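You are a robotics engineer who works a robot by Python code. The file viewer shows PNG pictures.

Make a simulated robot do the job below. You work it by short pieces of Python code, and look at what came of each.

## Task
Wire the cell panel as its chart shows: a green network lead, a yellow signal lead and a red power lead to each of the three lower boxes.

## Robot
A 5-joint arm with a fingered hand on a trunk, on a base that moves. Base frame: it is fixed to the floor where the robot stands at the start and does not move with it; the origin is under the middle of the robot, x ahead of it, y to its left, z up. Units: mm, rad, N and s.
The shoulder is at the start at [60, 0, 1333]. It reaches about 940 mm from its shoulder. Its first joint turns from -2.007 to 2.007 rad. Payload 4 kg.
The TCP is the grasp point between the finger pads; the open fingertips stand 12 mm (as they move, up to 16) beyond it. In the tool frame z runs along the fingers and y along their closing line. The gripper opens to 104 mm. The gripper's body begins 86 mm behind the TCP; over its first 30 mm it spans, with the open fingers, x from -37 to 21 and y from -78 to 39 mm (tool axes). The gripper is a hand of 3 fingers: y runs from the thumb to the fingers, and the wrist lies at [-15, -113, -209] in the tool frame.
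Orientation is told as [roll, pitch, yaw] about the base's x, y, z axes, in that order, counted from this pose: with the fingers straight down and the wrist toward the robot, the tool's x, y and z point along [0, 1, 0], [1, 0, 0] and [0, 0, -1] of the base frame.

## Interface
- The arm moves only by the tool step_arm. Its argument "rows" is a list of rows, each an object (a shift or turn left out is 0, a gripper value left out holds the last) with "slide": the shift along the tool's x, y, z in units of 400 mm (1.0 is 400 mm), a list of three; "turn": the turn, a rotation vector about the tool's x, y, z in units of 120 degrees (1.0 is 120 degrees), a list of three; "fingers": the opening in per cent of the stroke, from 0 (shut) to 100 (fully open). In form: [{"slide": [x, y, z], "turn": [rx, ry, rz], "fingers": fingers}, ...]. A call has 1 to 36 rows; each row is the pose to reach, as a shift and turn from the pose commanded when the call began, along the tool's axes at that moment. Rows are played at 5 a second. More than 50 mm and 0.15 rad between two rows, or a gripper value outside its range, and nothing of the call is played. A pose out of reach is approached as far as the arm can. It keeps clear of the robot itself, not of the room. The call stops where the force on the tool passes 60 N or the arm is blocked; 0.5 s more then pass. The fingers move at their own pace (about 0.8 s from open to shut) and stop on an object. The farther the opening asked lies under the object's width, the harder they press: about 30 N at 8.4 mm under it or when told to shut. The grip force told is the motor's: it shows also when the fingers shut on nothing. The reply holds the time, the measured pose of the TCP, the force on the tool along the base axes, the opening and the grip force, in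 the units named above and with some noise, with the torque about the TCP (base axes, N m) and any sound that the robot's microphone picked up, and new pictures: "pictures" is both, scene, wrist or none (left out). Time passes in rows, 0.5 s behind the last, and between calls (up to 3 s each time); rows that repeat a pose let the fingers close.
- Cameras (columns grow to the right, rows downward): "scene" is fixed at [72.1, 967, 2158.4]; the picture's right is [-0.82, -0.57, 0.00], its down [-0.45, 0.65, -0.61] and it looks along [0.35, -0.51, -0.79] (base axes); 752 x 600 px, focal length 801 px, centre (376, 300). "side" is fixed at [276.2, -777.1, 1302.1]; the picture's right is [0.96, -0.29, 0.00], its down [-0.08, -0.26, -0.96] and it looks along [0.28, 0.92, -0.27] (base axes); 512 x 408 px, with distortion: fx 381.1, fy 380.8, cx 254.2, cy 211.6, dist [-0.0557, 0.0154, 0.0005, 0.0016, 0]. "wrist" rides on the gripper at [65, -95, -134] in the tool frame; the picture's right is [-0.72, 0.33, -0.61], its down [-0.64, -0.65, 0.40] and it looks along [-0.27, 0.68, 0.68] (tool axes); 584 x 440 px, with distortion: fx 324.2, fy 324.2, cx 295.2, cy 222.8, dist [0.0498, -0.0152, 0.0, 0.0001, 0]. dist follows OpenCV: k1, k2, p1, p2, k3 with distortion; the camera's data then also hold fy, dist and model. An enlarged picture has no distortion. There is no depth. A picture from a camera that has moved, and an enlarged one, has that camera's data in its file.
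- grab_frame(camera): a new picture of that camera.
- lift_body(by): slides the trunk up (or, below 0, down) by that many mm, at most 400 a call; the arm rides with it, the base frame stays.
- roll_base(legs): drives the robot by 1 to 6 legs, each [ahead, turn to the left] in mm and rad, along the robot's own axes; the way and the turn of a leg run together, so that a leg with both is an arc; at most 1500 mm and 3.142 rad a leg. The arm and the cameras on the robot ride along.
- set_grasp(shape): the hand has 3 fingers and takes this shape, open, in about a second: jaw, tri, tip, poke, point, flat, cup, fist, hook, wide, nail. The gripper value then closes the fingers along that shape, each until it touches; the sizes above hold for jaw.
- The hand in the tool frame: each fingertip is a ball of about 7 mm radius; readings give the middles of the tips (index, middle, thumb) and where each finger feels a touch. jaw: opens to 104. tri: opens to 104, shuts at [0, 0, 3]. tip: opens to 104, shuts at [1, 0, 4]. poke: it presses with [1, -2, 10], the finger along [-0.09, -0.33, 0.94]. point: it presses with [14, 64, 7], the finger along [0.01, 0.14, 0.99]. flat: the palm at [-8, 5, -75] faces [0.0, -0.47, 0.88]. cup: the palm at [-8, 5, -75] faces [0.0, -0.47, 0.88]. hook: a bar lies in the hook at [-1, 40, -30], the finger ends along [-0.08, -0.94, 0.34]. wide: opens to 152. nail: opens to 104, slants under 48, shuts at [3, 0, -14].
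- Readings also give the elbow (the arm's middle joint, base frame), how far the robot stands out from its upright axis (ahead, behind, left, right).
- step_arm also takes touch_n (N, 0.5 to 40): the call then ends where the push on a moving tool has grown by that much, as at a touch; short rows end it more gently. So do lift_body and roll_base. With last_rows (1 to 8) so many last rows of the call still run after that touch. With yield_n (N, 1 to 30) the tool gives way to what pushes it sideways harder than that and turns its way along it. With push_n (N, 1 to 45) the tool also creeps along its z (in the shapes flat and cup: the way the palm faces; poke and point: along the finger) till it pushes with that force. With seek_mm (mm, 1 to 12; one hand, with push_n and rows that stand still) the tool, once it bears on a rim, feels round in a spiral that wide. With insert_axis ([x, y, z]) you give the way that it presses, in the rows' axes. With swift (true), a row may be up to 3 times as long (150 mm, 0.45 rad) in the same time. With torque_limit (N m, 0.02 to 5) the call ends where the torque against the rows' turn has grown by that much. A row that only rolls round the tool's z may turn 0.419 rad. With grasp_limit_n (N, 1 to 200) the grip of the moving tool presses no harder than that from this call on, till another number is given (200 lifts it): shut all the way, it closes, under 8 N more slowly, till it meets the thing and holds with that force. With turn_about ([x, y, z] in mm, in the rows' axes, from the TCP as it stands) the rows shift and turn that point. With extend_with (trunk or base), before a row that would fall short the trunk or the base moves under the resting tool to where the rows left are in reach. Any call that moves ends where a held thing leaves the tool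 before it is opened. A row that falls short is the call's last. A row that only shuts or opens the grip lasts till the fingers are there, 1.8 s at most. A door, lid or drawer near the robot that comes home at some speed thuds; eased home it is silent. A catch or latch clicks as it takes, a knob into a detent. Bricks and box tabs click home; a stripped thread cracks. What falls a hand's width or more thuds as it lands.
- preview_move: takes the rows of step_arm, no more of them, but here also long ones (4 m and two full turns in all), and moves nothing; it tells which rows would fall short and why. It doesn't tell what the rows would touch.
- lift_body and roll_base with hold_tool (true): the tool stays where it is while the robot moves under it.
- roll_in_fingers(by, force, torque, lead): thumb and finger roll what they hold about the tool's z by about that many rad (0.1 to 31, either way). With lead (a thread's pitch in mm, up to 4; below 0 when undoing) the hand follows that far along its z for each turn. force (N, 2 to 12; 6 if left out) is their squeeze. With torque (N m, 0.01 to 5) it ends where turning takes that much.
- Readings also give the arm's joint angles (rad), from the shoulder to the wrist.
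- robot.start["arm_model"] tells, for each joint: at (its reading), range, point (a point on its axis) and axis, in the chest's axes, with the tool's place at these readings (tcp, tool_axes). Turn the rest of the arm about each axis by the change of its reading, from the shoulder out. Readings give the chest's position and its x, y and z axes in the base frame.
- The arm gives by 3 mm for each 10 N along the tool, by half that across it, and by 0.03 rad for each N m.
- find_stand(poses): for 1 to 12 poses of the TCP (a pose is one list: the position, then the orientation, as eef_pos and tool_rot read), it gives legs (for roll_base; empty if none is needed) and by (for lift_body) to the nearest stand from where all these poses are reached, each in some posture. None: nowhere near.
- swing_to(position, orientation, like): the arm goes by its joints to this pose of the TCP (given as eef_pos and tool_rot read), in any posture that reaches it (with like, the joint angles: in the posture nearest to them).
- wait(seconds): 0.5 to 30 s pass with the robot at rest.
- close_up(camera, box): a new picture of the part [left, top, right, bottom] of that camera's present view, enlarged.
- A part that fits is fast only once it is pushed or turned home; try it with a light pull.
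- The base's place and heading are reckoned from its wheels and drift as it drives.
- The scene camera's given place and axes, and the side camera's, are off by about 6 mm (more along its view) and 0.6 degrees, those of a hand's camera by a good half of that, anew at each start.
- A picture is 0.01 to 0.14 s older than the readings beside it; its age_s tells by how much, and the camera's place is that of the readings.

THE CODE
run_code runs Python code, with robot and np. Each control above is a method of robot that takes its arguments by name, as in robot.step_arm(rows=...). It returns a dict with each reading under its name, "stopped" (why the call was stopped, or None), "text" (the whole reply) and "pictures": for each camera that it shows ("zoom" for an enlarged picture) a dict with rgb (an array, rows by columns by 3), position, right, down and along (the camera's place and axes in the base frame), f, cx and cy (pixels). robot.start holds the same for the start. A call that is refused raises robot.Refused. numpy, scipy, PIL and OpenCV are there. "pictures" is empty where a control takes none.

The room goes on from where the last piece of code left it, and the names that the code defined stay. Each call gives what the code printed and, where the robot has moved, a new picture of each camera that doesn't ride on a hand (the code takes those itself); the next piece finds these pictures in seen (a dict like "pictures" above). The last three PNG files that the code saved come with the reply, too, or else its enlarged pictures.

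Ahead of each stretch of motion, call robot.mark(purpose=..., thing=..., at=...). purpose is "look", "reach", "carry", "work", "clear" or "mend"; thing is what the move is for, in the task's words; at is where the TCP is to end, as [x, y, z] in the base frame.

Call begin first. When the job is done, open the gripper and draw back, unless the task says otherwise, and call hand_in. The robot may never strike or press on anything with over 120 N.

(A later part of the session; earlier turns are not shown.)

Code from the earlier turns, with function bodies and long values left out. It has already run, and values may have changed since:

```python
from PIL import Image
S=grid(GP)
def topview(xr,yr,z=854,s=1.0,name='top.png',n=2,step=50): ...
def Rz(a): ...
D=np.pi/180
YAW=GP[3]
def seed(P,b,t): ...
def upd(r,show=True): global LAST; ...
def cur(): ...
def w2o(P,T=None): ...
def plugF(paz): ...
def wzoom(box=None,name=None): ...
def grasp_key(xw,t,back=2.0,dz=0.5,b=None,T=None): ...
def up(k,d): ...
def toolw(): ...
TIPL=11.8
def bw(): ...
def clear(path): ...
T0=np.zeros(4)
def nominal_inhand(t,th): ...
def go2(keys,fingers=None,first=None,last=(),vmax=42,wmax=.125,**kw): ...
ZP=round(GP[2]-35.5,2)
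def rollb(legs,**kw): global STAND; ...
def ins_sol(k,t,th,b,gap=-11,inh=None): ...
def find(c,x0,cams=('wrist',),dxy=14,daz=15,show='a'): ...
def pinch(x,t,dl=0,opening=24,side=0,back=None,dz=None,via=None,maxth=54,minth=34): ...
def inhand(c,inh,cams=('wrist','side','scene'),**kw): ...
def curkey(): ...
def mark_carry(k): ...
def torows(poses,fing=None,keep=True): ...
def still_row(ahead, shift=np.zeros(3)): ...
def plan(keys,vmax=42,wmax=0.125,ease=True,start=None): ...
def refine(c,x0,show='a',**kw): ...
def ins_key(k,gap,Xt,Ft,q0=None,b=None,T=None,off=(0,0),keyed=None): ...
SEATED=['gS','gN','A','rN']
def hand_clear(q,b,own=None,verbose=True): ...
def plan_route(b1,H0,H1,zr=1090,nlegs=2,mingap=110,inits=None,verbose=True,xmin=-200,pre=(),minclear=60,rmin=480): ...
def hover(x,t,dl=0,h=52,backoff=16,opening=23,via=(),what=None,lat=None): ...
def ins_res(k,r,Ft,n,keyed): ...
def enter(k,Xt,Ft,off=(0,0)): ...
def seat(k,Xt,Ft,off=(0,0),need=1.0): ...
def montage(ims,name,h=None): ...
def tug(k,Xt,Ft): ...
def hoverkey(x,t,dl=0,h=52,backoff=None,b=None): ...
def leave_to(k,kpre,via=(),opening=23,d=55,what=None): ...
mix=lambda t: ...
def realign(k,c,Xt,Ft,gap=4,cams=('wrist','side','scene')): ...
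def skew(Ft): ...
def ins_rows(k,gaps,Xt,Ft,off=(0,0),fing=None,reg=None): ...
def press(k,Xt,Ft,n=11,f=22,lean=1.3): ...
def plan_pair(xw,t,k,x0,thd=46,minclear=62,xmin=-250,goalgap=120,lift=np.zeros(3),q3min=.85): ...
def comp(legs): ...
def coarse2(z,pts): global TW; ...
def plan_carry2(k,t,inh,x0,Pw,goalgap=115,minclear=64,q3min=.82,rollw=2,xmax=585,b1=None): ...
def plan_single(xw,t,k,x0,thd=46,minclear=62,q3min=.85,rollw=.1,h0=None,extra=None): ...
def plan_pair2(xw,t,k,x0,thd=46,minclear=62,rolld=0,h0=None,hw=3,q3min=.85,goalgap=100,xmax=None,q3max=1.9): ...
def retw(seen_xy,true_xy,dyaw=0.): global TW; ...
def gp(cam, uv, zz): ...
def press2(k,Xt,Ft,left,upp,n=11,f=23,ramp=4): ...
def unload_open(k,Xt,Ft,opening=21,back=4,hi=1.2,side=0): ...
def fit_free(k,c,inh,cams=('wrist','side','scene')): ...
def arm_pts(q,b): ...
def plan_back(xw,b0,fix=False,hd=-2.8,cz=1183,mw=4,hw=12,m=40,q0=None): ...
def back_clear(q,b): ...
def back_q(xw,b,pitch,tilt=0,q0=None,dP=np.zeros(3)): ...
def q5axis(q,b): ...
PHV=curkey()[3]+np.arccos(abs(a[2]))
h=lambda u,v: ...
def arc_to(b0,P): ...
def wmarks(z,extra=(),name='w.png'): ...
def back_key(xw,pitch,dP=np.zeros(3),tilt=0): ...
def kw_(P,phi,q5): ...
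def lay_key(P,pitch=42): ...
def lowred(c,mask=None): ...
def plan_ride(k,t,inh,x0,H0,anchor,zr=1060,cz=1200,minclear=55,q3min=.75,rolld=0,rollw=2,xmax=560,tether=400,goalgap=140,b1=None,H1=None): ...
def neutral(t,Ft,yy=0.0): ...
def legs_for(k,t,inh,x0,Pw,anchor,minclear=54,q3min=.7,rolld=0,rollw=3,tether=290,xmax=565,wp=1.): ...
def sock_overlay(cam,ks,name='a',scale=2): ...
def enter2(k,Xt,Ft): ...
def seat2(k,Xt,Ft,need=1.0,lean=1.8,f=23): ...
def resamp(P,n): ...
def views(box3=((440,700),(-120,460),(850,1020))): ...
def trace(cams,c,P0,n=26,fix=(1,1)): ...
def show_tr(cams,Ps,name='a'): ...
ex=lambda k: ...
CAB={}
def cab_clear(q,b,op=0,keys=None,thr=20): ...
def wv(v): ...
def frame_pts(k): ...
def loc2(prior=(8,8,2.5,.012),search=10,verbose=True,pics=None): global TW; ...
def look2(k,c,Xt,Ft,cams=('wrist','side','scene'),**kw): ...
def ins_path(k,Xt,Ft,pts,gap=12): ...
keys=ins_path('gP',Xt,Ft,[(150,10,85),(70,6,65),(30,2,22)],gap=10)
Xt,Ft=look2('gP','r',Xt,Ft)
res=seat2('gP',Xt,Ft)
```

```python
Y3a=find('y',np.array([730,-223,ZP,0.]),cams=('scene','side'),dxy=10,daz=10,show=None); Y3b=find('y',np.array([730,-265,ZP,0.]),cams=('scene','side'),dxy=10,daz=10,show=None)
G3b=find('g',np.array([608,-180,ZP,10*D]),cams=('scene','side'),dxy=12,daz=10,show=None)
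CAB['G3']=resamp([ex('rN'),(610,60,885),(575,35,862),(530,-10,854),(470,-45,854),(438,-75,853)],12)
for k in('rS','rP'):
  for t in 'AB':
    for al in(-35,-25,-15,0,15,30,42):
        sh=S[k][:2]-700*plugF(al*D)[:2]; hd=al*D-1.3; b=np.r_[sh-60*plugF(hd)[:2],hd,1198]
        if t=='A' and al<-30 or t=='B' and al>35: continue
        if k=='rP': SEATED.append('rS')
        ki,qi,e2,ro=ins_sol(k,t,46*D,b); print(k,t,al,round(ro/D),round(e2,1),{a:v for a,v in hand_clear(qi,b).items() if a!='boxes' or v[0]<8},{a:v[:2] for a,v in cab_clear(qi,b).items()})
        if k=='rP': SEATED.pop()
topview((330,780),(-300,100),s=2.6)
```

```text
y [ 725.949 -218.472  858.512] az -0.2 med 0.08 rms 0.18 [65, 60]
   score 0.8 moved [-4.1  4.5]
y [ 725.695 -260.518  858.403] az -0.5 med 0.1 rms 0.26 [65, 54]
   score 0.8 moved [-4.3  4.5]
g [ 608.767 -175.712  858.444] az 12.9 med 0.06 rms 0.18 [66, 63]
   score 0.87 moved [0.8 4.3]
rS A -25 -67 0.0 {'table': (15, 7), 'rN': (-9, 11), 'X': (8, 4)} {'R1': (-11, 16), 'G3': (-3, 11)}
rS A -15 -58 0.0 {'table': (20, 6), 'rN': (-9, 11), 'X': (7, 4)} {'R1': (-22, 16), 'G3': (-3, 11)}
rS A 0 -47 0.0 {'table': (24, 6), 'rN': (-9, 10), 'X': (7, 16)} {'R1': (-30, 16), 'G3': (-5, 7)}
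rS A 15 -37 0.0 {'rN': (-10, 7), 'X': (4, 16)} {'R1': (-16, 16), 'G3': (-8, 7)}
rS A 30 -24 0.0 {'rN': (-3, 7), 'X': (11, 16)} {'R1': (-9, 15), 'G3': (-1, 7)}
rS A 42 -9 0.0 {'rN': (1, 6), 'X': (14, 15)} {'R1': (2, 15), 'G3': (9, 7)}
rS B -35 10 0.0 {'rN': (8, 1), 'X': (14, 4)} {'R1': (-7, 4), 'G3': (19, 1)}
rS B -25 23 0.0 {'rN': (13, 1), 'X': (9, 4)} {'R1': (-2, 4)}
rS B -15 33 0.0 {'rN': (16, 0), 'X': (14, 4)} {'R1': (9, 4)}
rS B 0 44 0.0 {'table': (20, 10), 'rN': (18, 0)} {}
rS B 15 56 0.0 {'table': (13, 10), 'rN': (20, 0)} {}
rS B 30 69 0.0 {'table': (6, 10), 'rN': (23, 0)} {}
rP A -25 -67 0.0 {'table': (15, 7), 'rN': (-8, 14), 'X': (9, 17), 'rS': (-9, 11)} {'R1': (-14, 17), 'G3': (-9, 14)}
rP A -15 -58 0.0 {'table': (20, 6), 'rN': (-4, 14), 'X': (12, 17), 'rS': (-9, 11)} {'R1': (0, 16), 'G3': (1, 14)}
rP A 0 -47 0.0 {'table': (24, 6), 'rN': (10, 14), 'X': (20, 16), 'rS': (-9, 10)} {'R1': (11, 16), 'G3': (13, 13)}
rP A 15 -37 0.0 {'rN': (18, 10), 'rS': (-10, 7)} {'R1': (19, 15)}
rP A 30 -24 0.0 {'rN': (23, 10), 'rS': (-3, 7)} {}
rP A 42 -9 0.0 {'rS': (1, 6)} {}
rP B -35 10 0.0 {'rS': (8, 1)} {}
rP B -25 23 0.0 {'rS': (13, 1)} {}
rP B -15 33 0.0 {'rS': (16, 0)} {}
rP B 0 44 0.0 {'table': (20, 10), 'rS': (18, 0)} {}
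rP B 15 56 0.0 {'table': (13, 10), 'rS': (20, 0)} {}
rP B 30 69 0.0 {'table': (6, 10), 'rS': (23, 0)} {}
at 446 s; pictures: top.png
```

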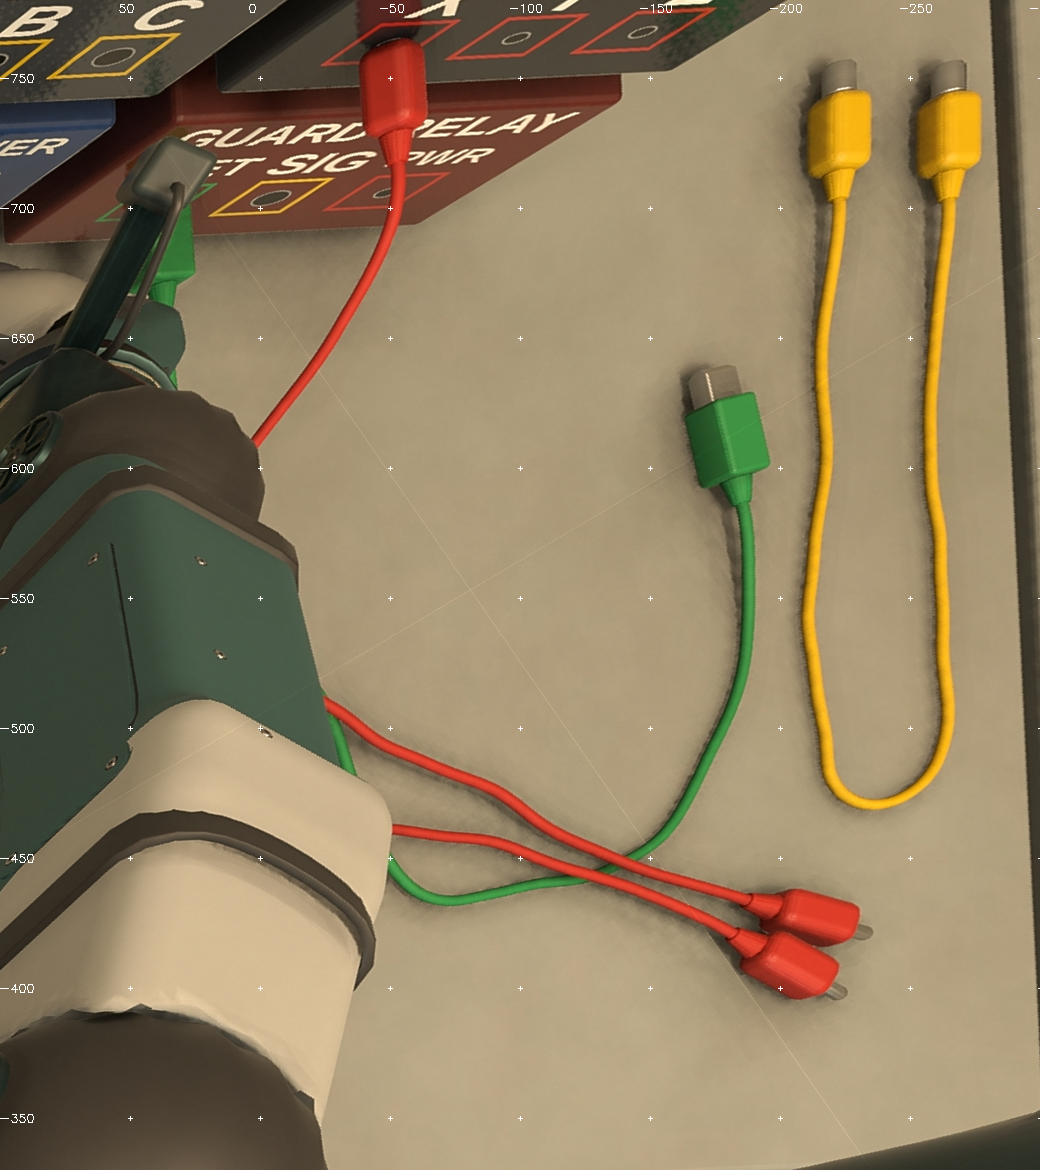

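```python
Y3a[2]=Y3b[2]=G3b[2]=ZP
R2a=find('r',np.array([427,-213,ZP,-101*D]),cams=('scene','side'),dxy=5,daz=10,show='a'); R2b=find('r',np.array([408,-205,ZP,-113*D]),cams=('scene','side'),dxy=5,daz=10,show=None)
def eval_stand(b):
    print('base',b,'clear',clear(b[None]).round())
    for nm,x,t,dl in(('Y3a',Y3a,'B',6),('Y3b',Y3b,'B',5),('R2a',R2a,'A',0),('G3b',G3b,'B',-5)):
        kg,th,e,qg=grasp_key(x+[0,0,0,dl*D],t,b=b,T=T0,dz=2); print('  ',nm,round(th/D),qg,round(e,1),{a:v for a,v in hand_clear(qg,b).items() if a!='table'},{a:v[:2] for a,v in cab_clear(qg,b).items()})
    for k,t in(('rS','B'),('B','B')):
        for g in(30,-11):
            ki,qi,e2,ro=ins_sol(k,t,49*D,b,gap=g); print('  ',k,round(ro/D),qi,round(e2,1),{a:v for a,v in hand_clear(qi,b).items() if a!='boxes' or v[0]<8},{a:v[:2] for a,v in cab_clear(qi,b).items()})
for bb in[(143,268,-1.8),(110,250,-1.7)]: eval_stand(np.r_[bb,1198])
H0=toolw()[0]; H1=np.array([640,-215,1000]); b1=np.array([125,258,-1.72,1198])
legs,Hr,p=plan_route(b1,H0,H1,zr=1100,nlegs=2,minclear=55,inits=[[200,1.5,200,-.9],[400,1.9,0,-1.3],[0,1.3,330,-.7],[-100,1,400,-.4]],mingap=130)
```

```text
r [ 425.715 -206.946  858.615] az -105.2 med 0.1 rms 0.17 [52, 73]
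   score 0.59 moved [-1.3  6.1]
r [ 407.572 -199.216  858.622] az -119.1 med 0.07 rms 0.31 [52, 58]
   score 0.63 moved [-0.4  5.8]
base [ 143.   268.    -1.8 1198. ] clear 103.0
   Y3a 49 [-1.121  1.21   1.443 -0.537  1.095] 0.0 {} {}
   Y3b 47 [-1.078  1.249  1.311 -0.413  1.059] 0.0 {} {}
   R2a 35 [-0.886  0.853  2.186 -0.753 -0.857] 0.0 {} {}
   G3b 38 [-1.057  0.998  1.882 -0.632  0.921] 0.0 {} {}
   rS 27 [-1.37   0.8    2.194 -0.579  1.587] 0.0 {'rN': (20, 0)} {'R1': (12, 4)}
   rS 29 [-1.404  0.832  2.066 -0.468  1.633] 0.0 {'rN': (15, 0), 'X': (14, 4)} {'R1': (4, 4)}
   B 88 [-1.735  0.599  1.633  0.734 -0.107] 13.5 {'boxes': (-11, 10), 'plate': (5, 14), 'chart': (4, 15)} {}
   B 72 [-1.732  0.629  1.587  0.651  0.012] 13.9 {'boxes': (-11, 1), 'plate': (-10, 8), 'chart': (-22, 15)} {}
base [ 110.   250.    -1.7 1198. ] clear 136.0
   Y3a 56 [-1.063  1.263  1.403 -0.631  1.184] 0.0 {} {}
   Y3b 53 [-1.019  1.292  1.28  -0.495  1.14 ] 0.0 {} {}
   R2a 30 [-0.845  0.836  2.162 -0.666 -0.77 ] 0.0 {} {}
   G3b 43 [-1.008  1.034  1.864 -0.709  1.005] 0.0 {} {}
   rS 30 [-1.324  0.812  2.127 -0.501  1.659] 0.0 {'rN': (21, 0)} {'R1': (16, 4)}
   rS 32 [-1.354  0.851  1.993 -0.396  1.698] 0.0 {'rN': (16, 0), 'X': (15, 4)} {'R1': (7, 4)}
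   B 85 [-1.668  0.618  1.601  0.678 -0.051] 13.9 {'boxes': (-11, 10), 'plate': (13, 14), 'chart': (12, 15)} {}
   B 58 [-1.658  0.651  1.558  0.596  0.131] 14.5 {'boxes': (-11, 10), 'plate': (-10, 8), 'chart': (-12, 15)} {}
legs [[177.247, 1.993], [199.438, -1.411]] cost 17.3 end err [-0.237 -0.146  0.006] clear 55.0 xmin -35.0 gap 824.0 
hand [[-349.0, 889.0], [-494.0, 372.0], [-138.0, -30.0], [-309.0, 124.0], [-338.0, 351.0]]
at 446 s; pictures: a.png
```

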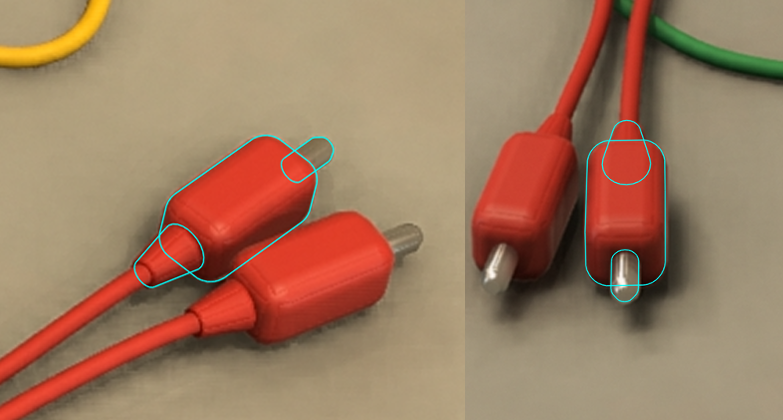

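```python
def ins_sol(k,t,th,b,gap=-11,inh=None):
    Xt,Ft=inh or nominal_inhand(t,th); sg={'A':-1,'B':1}[t]
    sh=b[:2]+60*plugF(b[2])[:2]; al=np.arctan2(*(S[k][:2]-sh)[::-1])-YAW
    s0=seed(S[k],b,t); s0[4]=sg*np.clip(2.05+sg*al*1.3,.9,2.9); s0[1:4]=[.9,1.5,0.]
    return ins_key(k,gap,Xt,Ft,q0=s0,b=b,T=T0,keyed=False)
BT=np.array([112,266]); b0=bw(); hd=np.arctan2(BT[1]-b0[1],BT[0]-b0[0]); eval_stand(np.r_[BT,hd,1198])
Hr=np.array([430,115,1085.])
k0=curkey(); R0=cur()[1]
keys=[up(k0,-R0[:,2]*22+wv([0,2,4])),up(k0,-R0[:,2]*60+wv([0,10,22])),kw_([520,160,1020],2.6,1.3),kw_(Hr,PHV,1.1)]
poses,qs=plan(keys,42,.13); print([{a:v[:2] for a,v in cab_clear(q,bw(),4).items()} for q in qs],qs[-1])
```

```text
base [ 112.     266.      -1.165 1198.   ] clear 121.0
   Y3a 49 [-0.479  1.199  1.461 -0.532  1.083] 0.0 {} {}
   Y3b 46 [-0.436  1.237  1.329 -0.41   1.047] 0.0 {} {}
   R2a 36 [-0.241  0.855  2.198 -0.776 -0.873] 0.0 {} {}
   G3b 38 [-0.413  0.99   1.894 -0.628  0.908] 0.0 {} {}
   rS 27 [-0.727  0.796  2.212 -0.597  1.577] 0.0 {'rN': (20, 0)} {'R1': (11, 4)}
   rS 29 [-0.763  0.826  2.085 -0.485  1.624] 0.0 {'rN': (15, 0), 'X': (14, 4)} {'R1': (4, 4)}
   B 44 [-1.092  0.368  2.421 -0.284  2.044] 0.0 {'A': (24, 0)} {}
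   B 45 [-1.102  0.435  2.287 -0.217  2.056] 0.0 {'A': (18, 0)} {}
[{'R1': (9, 15)}, {'R1': (7, 14)}, {}, {}, {}, {}, {}, {}, {}, {}, {}] [-1.546  0.843  1.047  1.252  1.1  ]
at 446 s; pictures: none, as the robot has not moved
```

```python
robot.mark(purpose='clear',thing='plug in the gripper driver PWR socket',at=[float(v) for v in keys[-1][:3]])
rows=[dict(still_row(0),fingers=22.)]+torows(poses,22,keep=False)
r=upd(robot.step_arm(rows=rows)); assert not r['stopped']
robot.mark(purpose='reach',thing='yellow signal lead (right), first plug',at=[float(v) for v in w2o(Y3a[:3])])
BT=np.array([85,272]); b0=bw(); hd=np.arctan2(BT[1]-b0[1],BT[0]-b0[0])
r=rollb([[0,hd-b0[2]]],hold_tool=True); assert not r['stopped']
r=rollb([arc_to(bw(),BT)]); print(toolw()[0])
loc2(prior=(15,15,2.5,.02),search=16); print(bw())
z=wzoom(); wmarks(z,[Y3a,Y3b,G3b,R2a,R2b])
```

```text
t 449.7 stop None P [445.4, 153.4, 1084.9] rot [0.0, 0.645, -1.737] F [0.8, -0.8, 0.0] M [0.03, 0.04, 0.03] w 26.4 gf 0.1
    ["joints allow a turn about the tool's z of: [0.0, 0.0]", 'stops so far: 3']
t 459.1 stop None P [448.1, 156.1, 1085.3] rot [-0.001, 0.647, -1.733] F [-0.5, 0.2, -1.1] M [0.01, 0.01, -0.02] w 26.4 gf 0.0
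    ['stops so far: 3']
planned [ -14.291  555.95    -1.234 1198.4  ] got [ -14.314  555.751   -1.229 1198.4  ] err [-0.023 -0.199  0.005  0.   ]
t 461.4 stop None P [580.0, -115.5, 1085.8] rot [-0.001, 0.647, -1.733] F [-0.3, -0.5, -0.6] M [0.03, -0.03, 0.0] w 26.4 gf 0.0
    ['stops so far: 3']
planned [  85.     272.      -1.239 1198.4  ] got [  87.513  271.283   -1.229 1198.1  ] err [ 2.513 -0.717  0.01  -0.3  ]
[ 532.954 -168.515 1085.964]
loc2 shift [-0.761  0.903 -0.388 -0.002] {'rS': 2.4, 'rP': 2.8}
[  87.777  273.319   -1.231 1198.1  ]
at 461 s; pictures: scene, side, w.png
```

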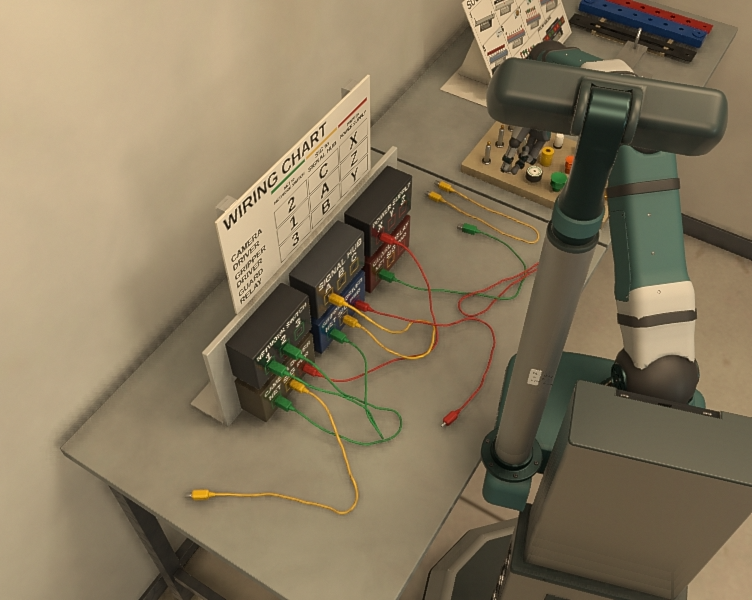

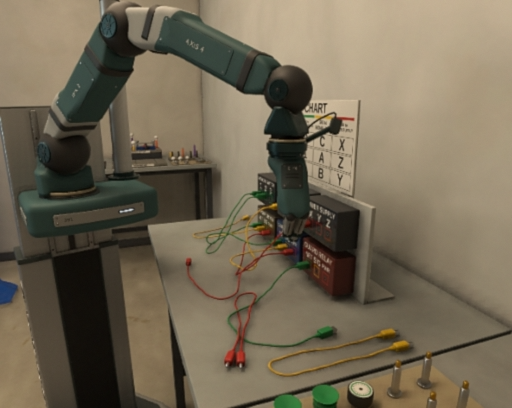

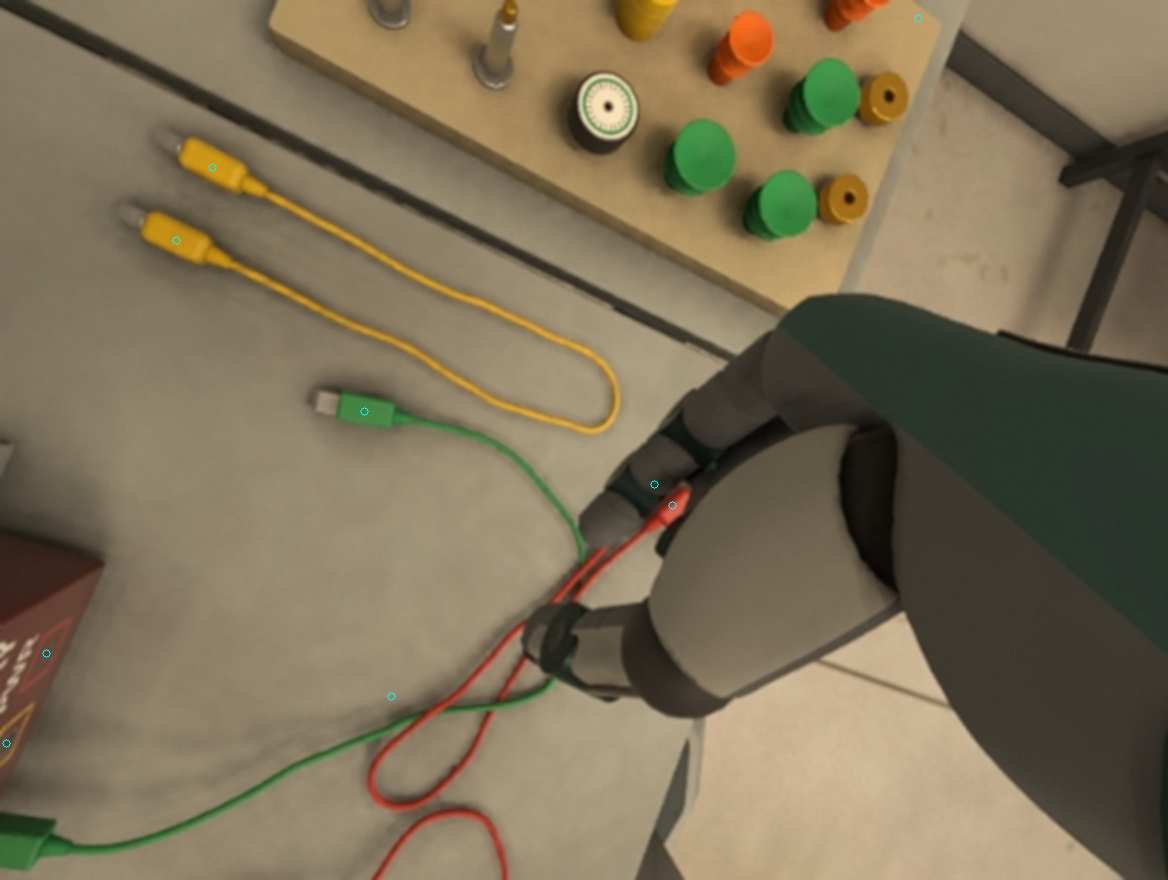

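```python
for dl in(5,7,9):
    kg,th,e,qg=grasp_key(Y3a+[0,0,0,dl*D],'B',dz=2); print('  ',dl,round(th/D,1),qg,round(e,2),hand_clear(qg,bw()))
r=hover(Y3a,'B',dl=7,opening=23,lat=0,backoff=32,what='yellow signal lead (right), first plug')
ya=find('y',Y3a,cams=('wrist',),dxy=6,daz=5,show=None); ya=refine('y',ya); print(ya/[1,1,1,D])
```

```text
5 53.5 [-0.563  1.268  1.351 -0.553  1.152] 0.0 {'table': (2, 0)}
   7 48.6 [-0.563  1.247  1.335 -0.455  1.083] 0.0 {'table': (2, 0)}
   9 44.4 [-0.563  1.233  1.315 -0.371  1.02 ] 0.0 {'table': (2, 0)}
theta 48.6 q [-0.563  1.247  1.335 -0.455  1.083] 0.0
y [ 723.673 -219.785  858.62 ] az -0.6 med 0.05 rms 0.06 [47]
   score 0.53 moved [-2.3 -1.3]
wrist fit: d [-0.  0.] az -0.6 sd [0.19 0.06] n 46
[ 723.66  -219.775  858.62    -0.55 ]
at 464 s; pictures: scene, side, a.png
```

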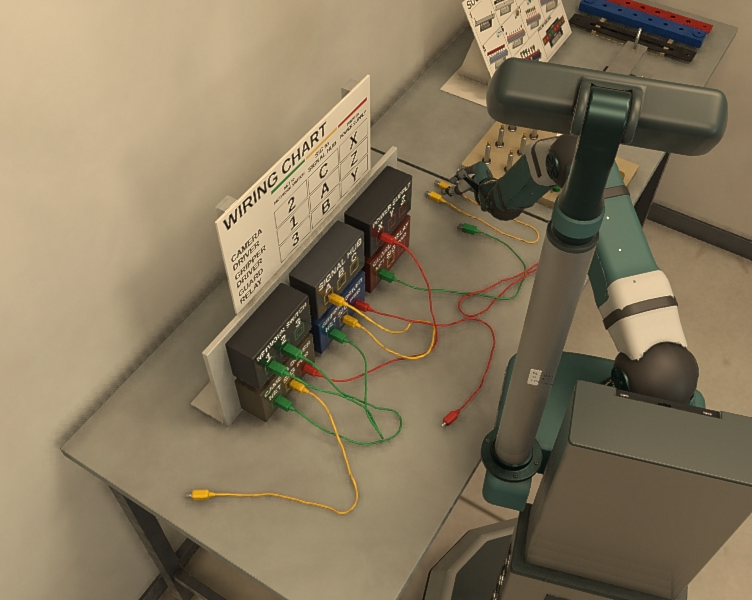

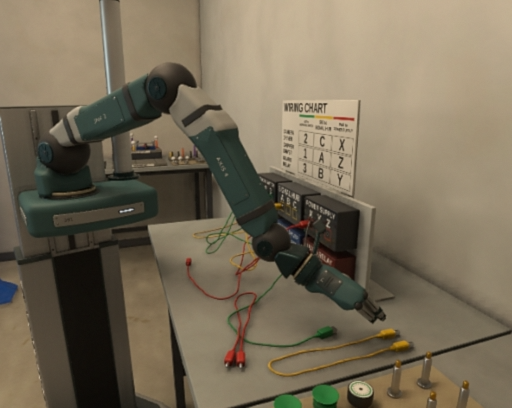

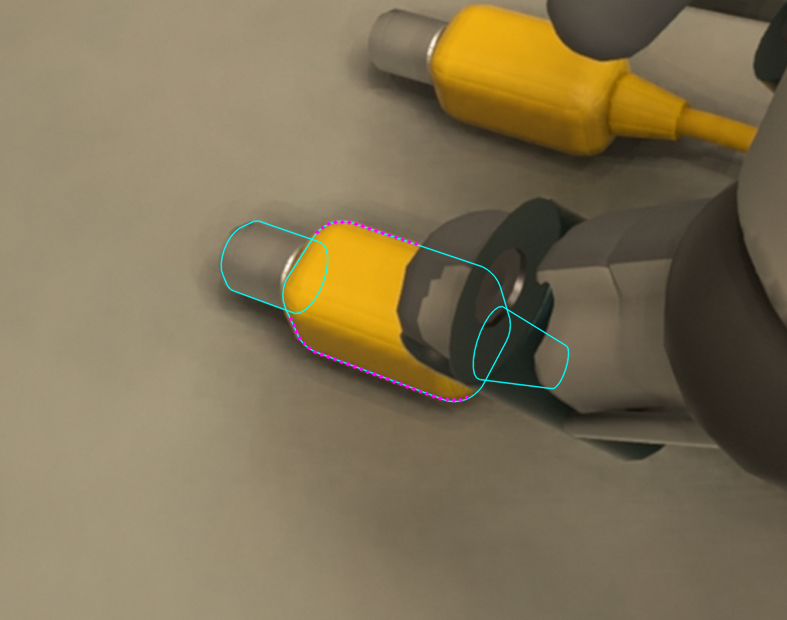

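```python
inh=pinch(ya,'B',dl=7,opening=22.5,side=0.8,back=3.5,dz=1.5)
Xt,Ft=inhand('y',inh,cams=('wrist','side','scene'))
Fn=neutral('B',Ft,0)
cams=views(((450,690),(20,360),(850,1020))); CAB['R1']=trace(cams,'r',CAB['R1']); print(CAB['R1'][:10].round().astype(int).tolist())
```

```text
theta 48.9
down: F [-0.2, 0.4, 0.3] touch None err [ 2.   1.8 -0.1] None
shut: F [0.7, 0.2, 0.1] gf 30.3 w 8.9 touch [[1.3, 7.2, 4.1], None, [-0.6, -7.9, 2.2]] [[1.3, 12.2, 3.8], [-9.1, -4.0, -53.0], [0.0, -11.0, 2.3]]
in hand [-0.41  0.67  6.87] d roll,yaw,pitch [-2.3  5.  -2.5] sd [0.37 0.49 0.64] [3.3 1.1 1.5] shift [ 1.3 -1.  -0.9 -1.5] n [(36, 24), (0, 18), (35, 27)] p_tool [ 0.688 -0.028  0.725] tip [17.8 -0.1 26. ]
[[642, 65, 1008], [621, 64, 1000], [603, 65, 985], [587, 67, 968], [572, 72, 951], [559, 78, 935], [548, 89, 920], [538, 100, 906], [527, 108, 893], [516, 115, 881]]
at 467 s; pictures: scene, side, a.png
```

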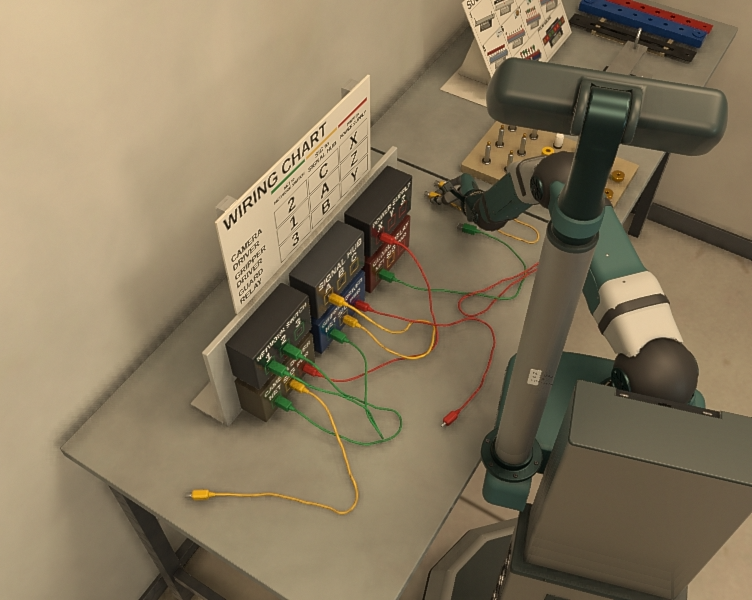

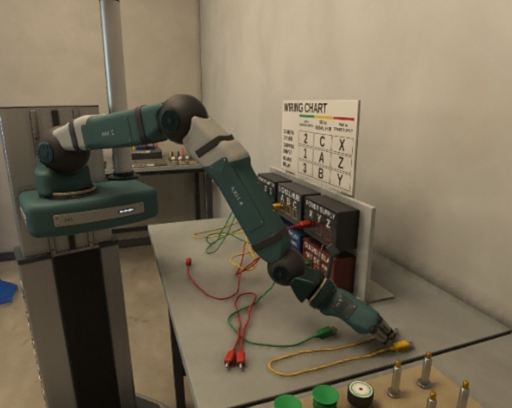

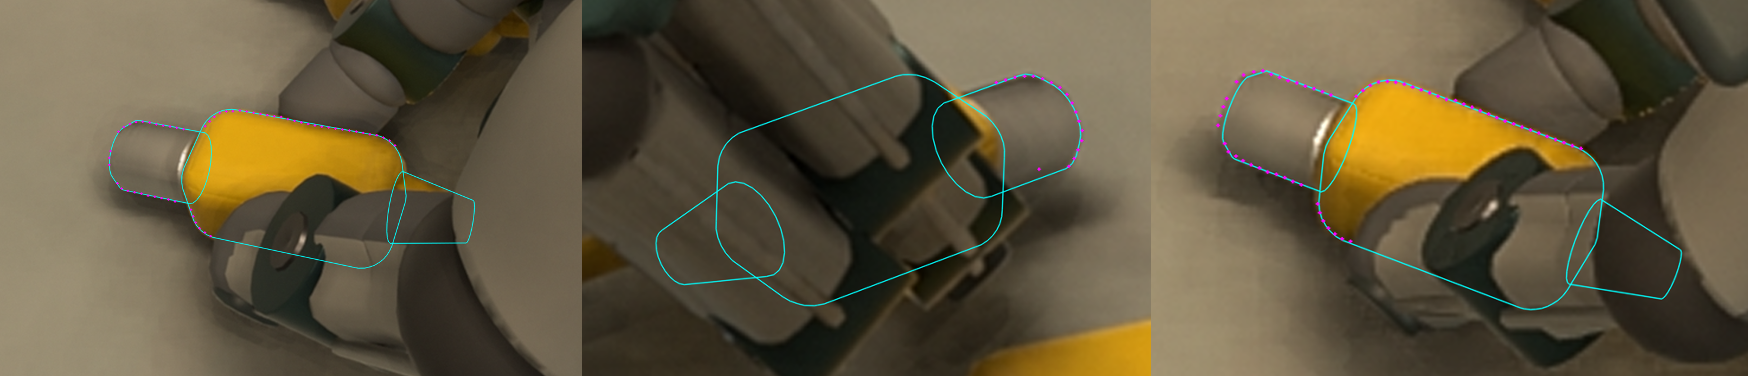

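```python
k0=curkey()
ks=ins_path('rS',Xt,Fn,[(85,-60,50),(45,-12,16)],gap=14)
keys=[up(k0,wv([-6,0,30])),np.r_[w2o(np.array([630,-190,965.])),(k0[3:]*.6+ks[0][3:]*.4)]]+ks
poses,qs=plan(keys,36,.11)
print([({a:v[:2] for a,v in cab_clear(q,bw()).items()},hand_clear(q,bw())) for q in qs[1:]])
qe=ins_key('rS',-11,Xt,Fn,q0=qs[-1])[1]; print(cab_clear(qe,bw()),hand_clear(qe,bw()))
```

```text
q [-0.818  0.816  2.054 -0.413  1.583] roll 28.2 e 0.0
[({}, {}), ({}, {}), ({}, {}), ({}, {}), ({}, {}), ({}, {}), ({}, {}), ({}, {}), ({}, {}), ({}, {}), ({}, {}), ({'R1': (10, 4)}, {'rN': (24, 0)}), ({'R1': (3, 4)}, {'rN': (18, 0)})]
{'R1': (-1, 4, [601, 65, 983])} {'boxes': (9, 0), 'rN': (15, 0), 'X': (10, 4)}
at 467 s; pictures: none, as the robot has not moved
```

```python
mark_carry('rS')
r=upd(robot.step_arm(rows=torows(poses),grasp_limit_n=12))
Xt,Ft=look2('rS','y',Xt,Ft)
z=wzoom(); Image.fromarray(z['rgb']).save('w.png')
```

```text
t 470.5 stop None P [665.6, 83.3, 898.4] rot [0.799, 0.489, -1.436] F [-0.1, 0.4, -0.6] M [-0.01, -0.02, 0.0] w 9.6 gf 12.5
    ['touch: [[1.6, 8.0, 4.4], -, [0.2, -8.1, 2.5]]', "joints allow a turn about the tool's z of: [0.175, 0.0]", 'stops so far: 3']
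loc2 shift [-0.298 -1.199 -0.097  0.003] {'Y': 10.8, 'Z': 26.0, 'rP': 7.8, 'rN': 10.3, 'rS': 15.1}
in hand [ 0.22 -0.31  6.25] d roll,yaw,pitch [ 3.3 -4.5  2.7] sd [0.24 0.36 0.51] [2.2 0.5 0.5] shift [ 0.2  0.2 -0.6  0.1] n [(35, 15), (22, 9), (28, 26)] p_tool [0.653 0.051 0.755] tip [17.5  1.  26.2]
tip vs rS: depth -13.7 left -3.3 up -1.6 | yaw -2.4 pitch up -4.3 roll 28.6
skew 4.0
at 470 s; pictures: scene, side, a.png, w.png
```

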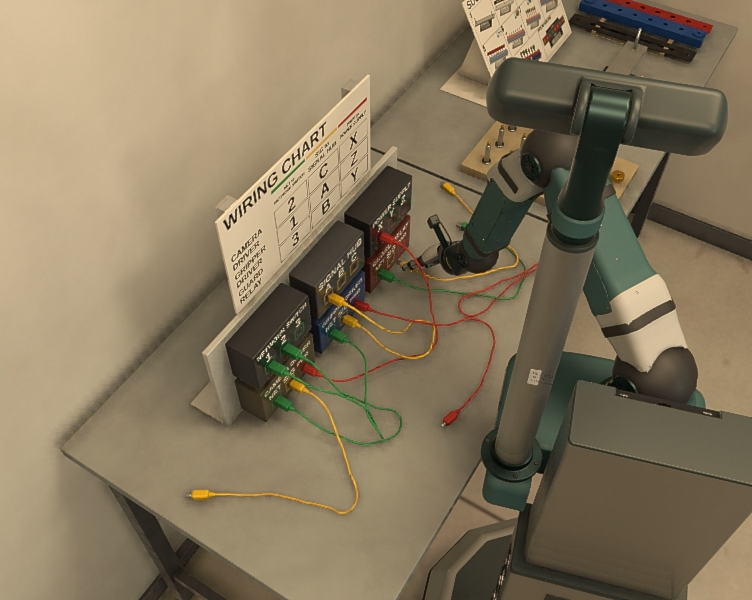

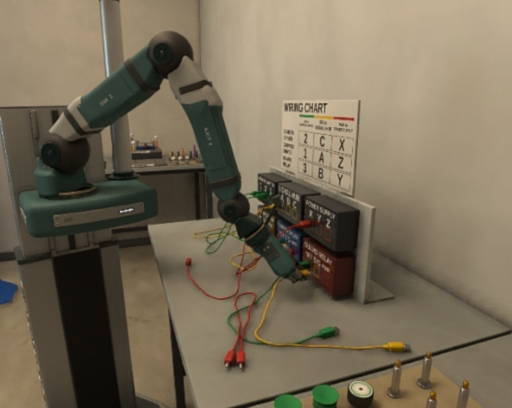

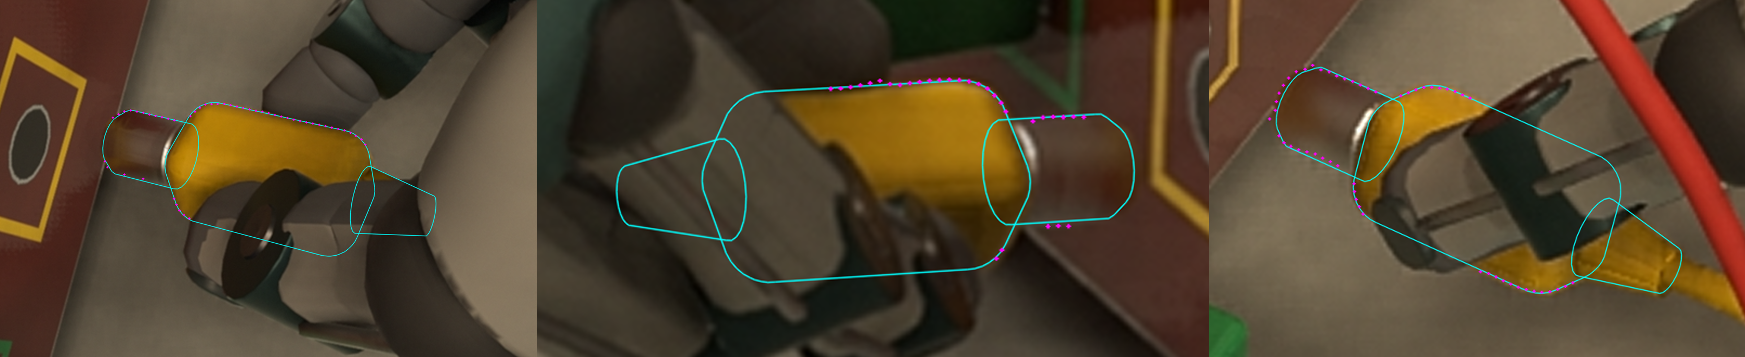

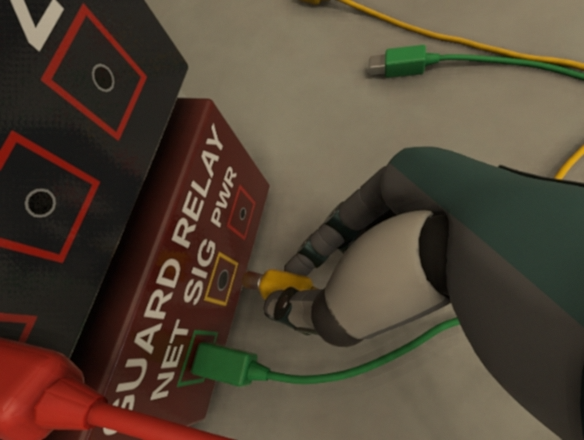

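```python
def soften(t,Xt,Ft,keep=.4):
    tip=Xt+Ft[:,0]*(14.6+TIPL); yy=Ft[1,0]
    F=neutral(t,Ft,yy*keep if yy>0 else yy); return tip-F[:,0]*(14.6+TIPL),F
Xs,Fs=soften('B',Xt,Ft); print(Fs[:,0]); REG=4
res=seat2('rS',Xs,Fs); print(res,SEATED)
```

```text
[0.654 0.02  0.756]
tip vs rS: depth -13.7 left -3.3 up -1.6 | yaw -0.9 pitch up -3.5 roll 28.0
tip vs rS: depth -3.7 left 1.6 up 0.5 | yaw -1.1 pitch up -0.6 roll 27.8
enter: stop True F [-1.5, -0.1, 0.3] gf 12.2 []
tip vs rS: depth 3.6 left -1.7 up 1.2 | yaw -1.1 pitch up -0.6 roll 27.9
lateral 3.0 -0.1
press: stop None gf 29.7 w 8.2 ['heard: snap']
wrench at socket: F [-22.8  -6.9   2. ] M [ 0.04   0.02  -0.064]
tip vs rS: depth 14.5 left -2.4 up 0.8 | yaw -0.9 pitch up -0.6 roll 28.4
tug: pull 6.3 F [6.3, 0.8, -2.8] stop None ['mean force: [5.34, -0.12, -2.78]']
tip vs rS: depth 12.0 left -1.9 up 0.7 | yaw -0.9 pitch up -0.4 roll 28.0
6.34704223107445 ['gS', 'gN', 'A', 'rN', 'cP', 'X', 'cN', 'cS', '2', '1', 'gP', 'rS']
at 477 s; pictures: scene, side
```

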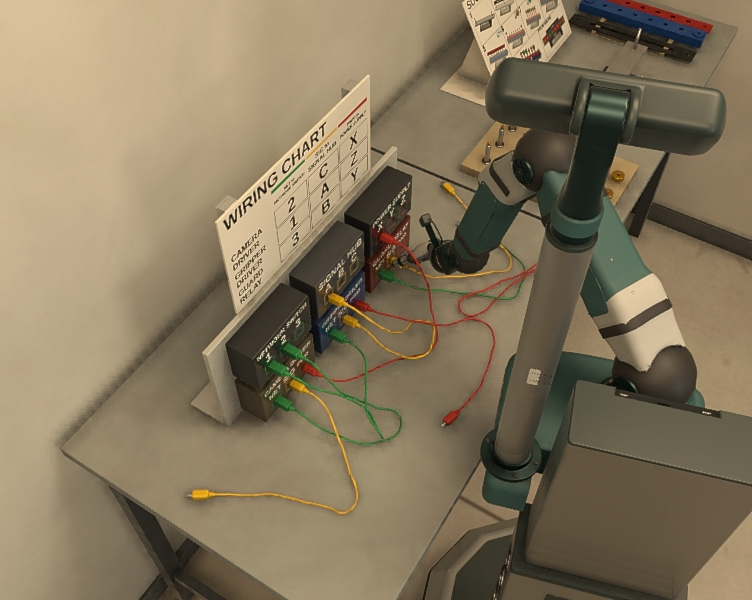

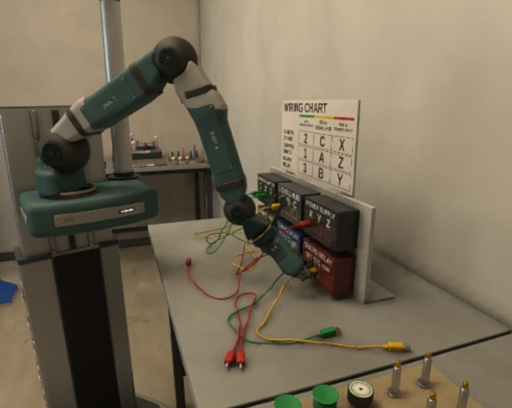

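```python
Y3b=find('y',np.array([715,-258,ZP,-18*D]),cams=('scene','side'),dxy=16,daz=20,show='a'); print(Y3b/[1,1,1,D])
for dl in(14,18,22,26,30):
    kg,th,e,qg=grasp_key(Y3b+[0,0,0,dl*D],'B',dz=2); print('  ',dl,round(th/D,1),qg,round(e,2),hand_clear(qg,bw()))
```

```text
y [ 714.932 -259.224  858.44 ] az -21.7 med 0.06 rms 0.2 [63, 65]
   score 0.67 moved [-0.1 -1.2]
[ 714.932 -259.224  858.44   -21.671]
   14 88.6 [-0.509  1.599  1.077 -1.086  1.556] 12.38 {'table': (-42, 19)}
   18 81.5 [-0.512  1.517  1.166 -0.994  1.481] 0.0 {'table': (-19, 18)}
   22 58.6 [-0.509  1.324  1.278 -0.603  1.218] 0.0 {'table': (2, 0)}
   26 47.9 [-0.509  1.276  1.251 -0.391  1.073] 0.0 {'table': (2, 0)}
   30 40.3 [-0.51   1.26   1.203 -0.236  0.953] 0.0 {'table': (2, 0)}
at 477 s; pictures: a.png
```

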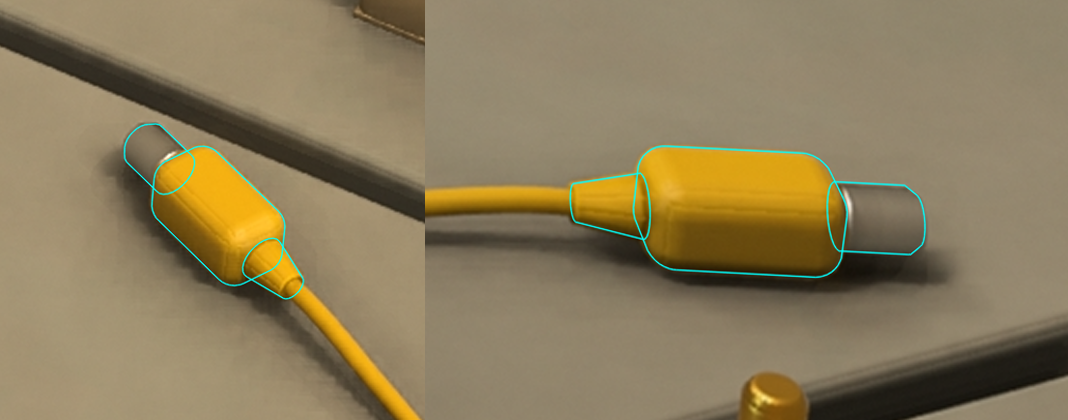

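```python
Y3b[2]=ZP
kg,th,e,qg=grasp_key(Y3b+[0,0,0,25.5*D],'B',dz=2); kpre=up(kg,wv([-32,0,52]))
R0=cur()[1]; k0=curkey()
keys=[up(k0,-R0[:,2]*22+wv([0,-3,2])),up(k0,-R0[:,2]*52+wv([0,-22,8])),np.r_[w2o(np.array([610,-150,965.])),k0[3:]*.45+kpre[3:]*.55],kpre]
poses,qs=plan(keys,42,.13); print([({a:v[:2] for a,v in cab_clear(q,bw(),4).items()},hand_clear(q,bw(),own='rS')) for q in qs])
robot.mark(purpose='clear',thing='plug in the guard relay SIG socket',at=[float(v) for v in keys[1][:3]])
n=len(poses); rows=[dict(still_row(0),fingers=21.)]+torows(poses,[21,21,21]+[30]*(n-3),keep=False)
r=upd(robot.step_arm(rows=rows))
robot.mark(purpose='reach',thing='yellow signal lead of the guard relay, free plug',at=[float(v) for v in kg[:3]])
ya=find('y',Y3b,cams=('wrist',),dxy=8,daz=10,show=None); ya=refine('y',ya); print(ya/[1,1,1,D])
```

```text
[({'R1': (4, 4)}, {'boxes': (19, 0), 'rN': (24, 0), 'X': (18, 4)}), ({}, {}), ({}, {}), ({}, {}), ({}, {}), ({}, {}), ({}, {}), ({}, {}), ({}, {}), ({}, {}), ({}, {})]
t 481.2 stop None P [734.7, -187.8, 914.2] rot [0.855, 0.001, -1.419] F [-0.1, 0.0, -0.7] M [0.0, 0.02, -0.02] w 30.3 gf 0.0
    ["joints allow a turn about the tool's z of: [0.0, 0.0]", 'stops so far: 3']
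y [ 714.298 -259.856  858.62 ] az -21.9 med 0.07 rms 0.09 [46]
   score 0.52 moved [-0.6 -0.6]
wrist fit: d [-0.  0.] az -21.8 sd [0.22 0.1 ] n 44
[ 714.272 -259.845  858.62   -21.847]
at 481 s; pictures: scene, side, a.png
```

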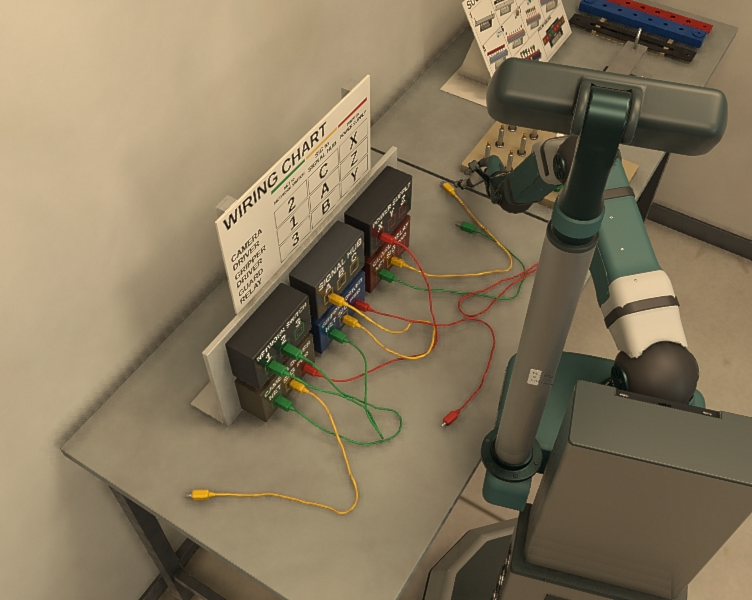

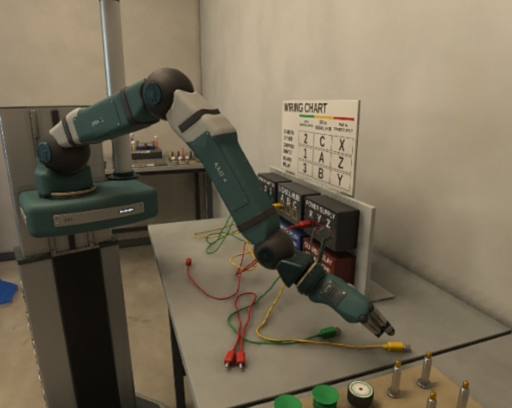

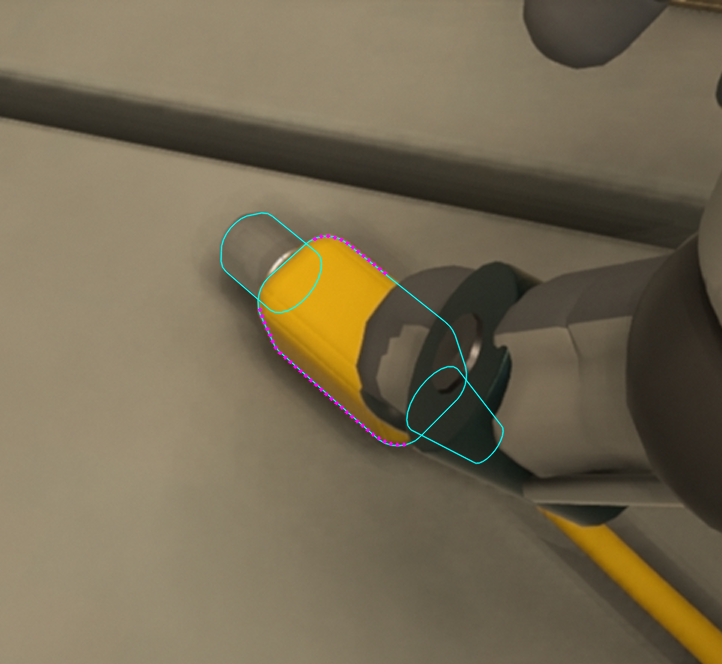

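```python
inh=pinch(ya,'B',dl=25.5,opening=29,side=0,back=1.0,dz=1.3)
Pw,Rw=toolw(); inh=(inh[0],Rw.T@Rz(ya[3]+23*D))
Xt,Ft=inhand('y',inh,cams=('wrist','scene'),sig=(3,1,3,6,10,8),rads=(4,3,1.8,1,.8))
```

```text
theta 49.5
down: F [-0.3, 0.1, -0.5] touch None err [ 1.2 -2.4  0.3] None
shut: F [-0.5, 0.0, 0.5] gf 30.4 w 15.4 touch [[1.5, 6.8, 3.6], None, [-0.5, -10.0, 2.2]] [[1.0, 11.3, 3.4], [-8.3, -4.3, -48.5], [0.5, -13.0, 1.9]]
in hand [-3.85 -1.03  5.4 ] d roll,yaw,pitch [-1.5  6.1 -0.5] sd [0.57 0.82 1.13] [4.3 1.6 2.1] shift [-0.4  0.3] n [(29, 22), (22, 24)] p_tool [ 0.657 -0.063  0.751] tip [13.5 -2.7 25.2]
at 484 s; pictures: scene, side, a.png
```

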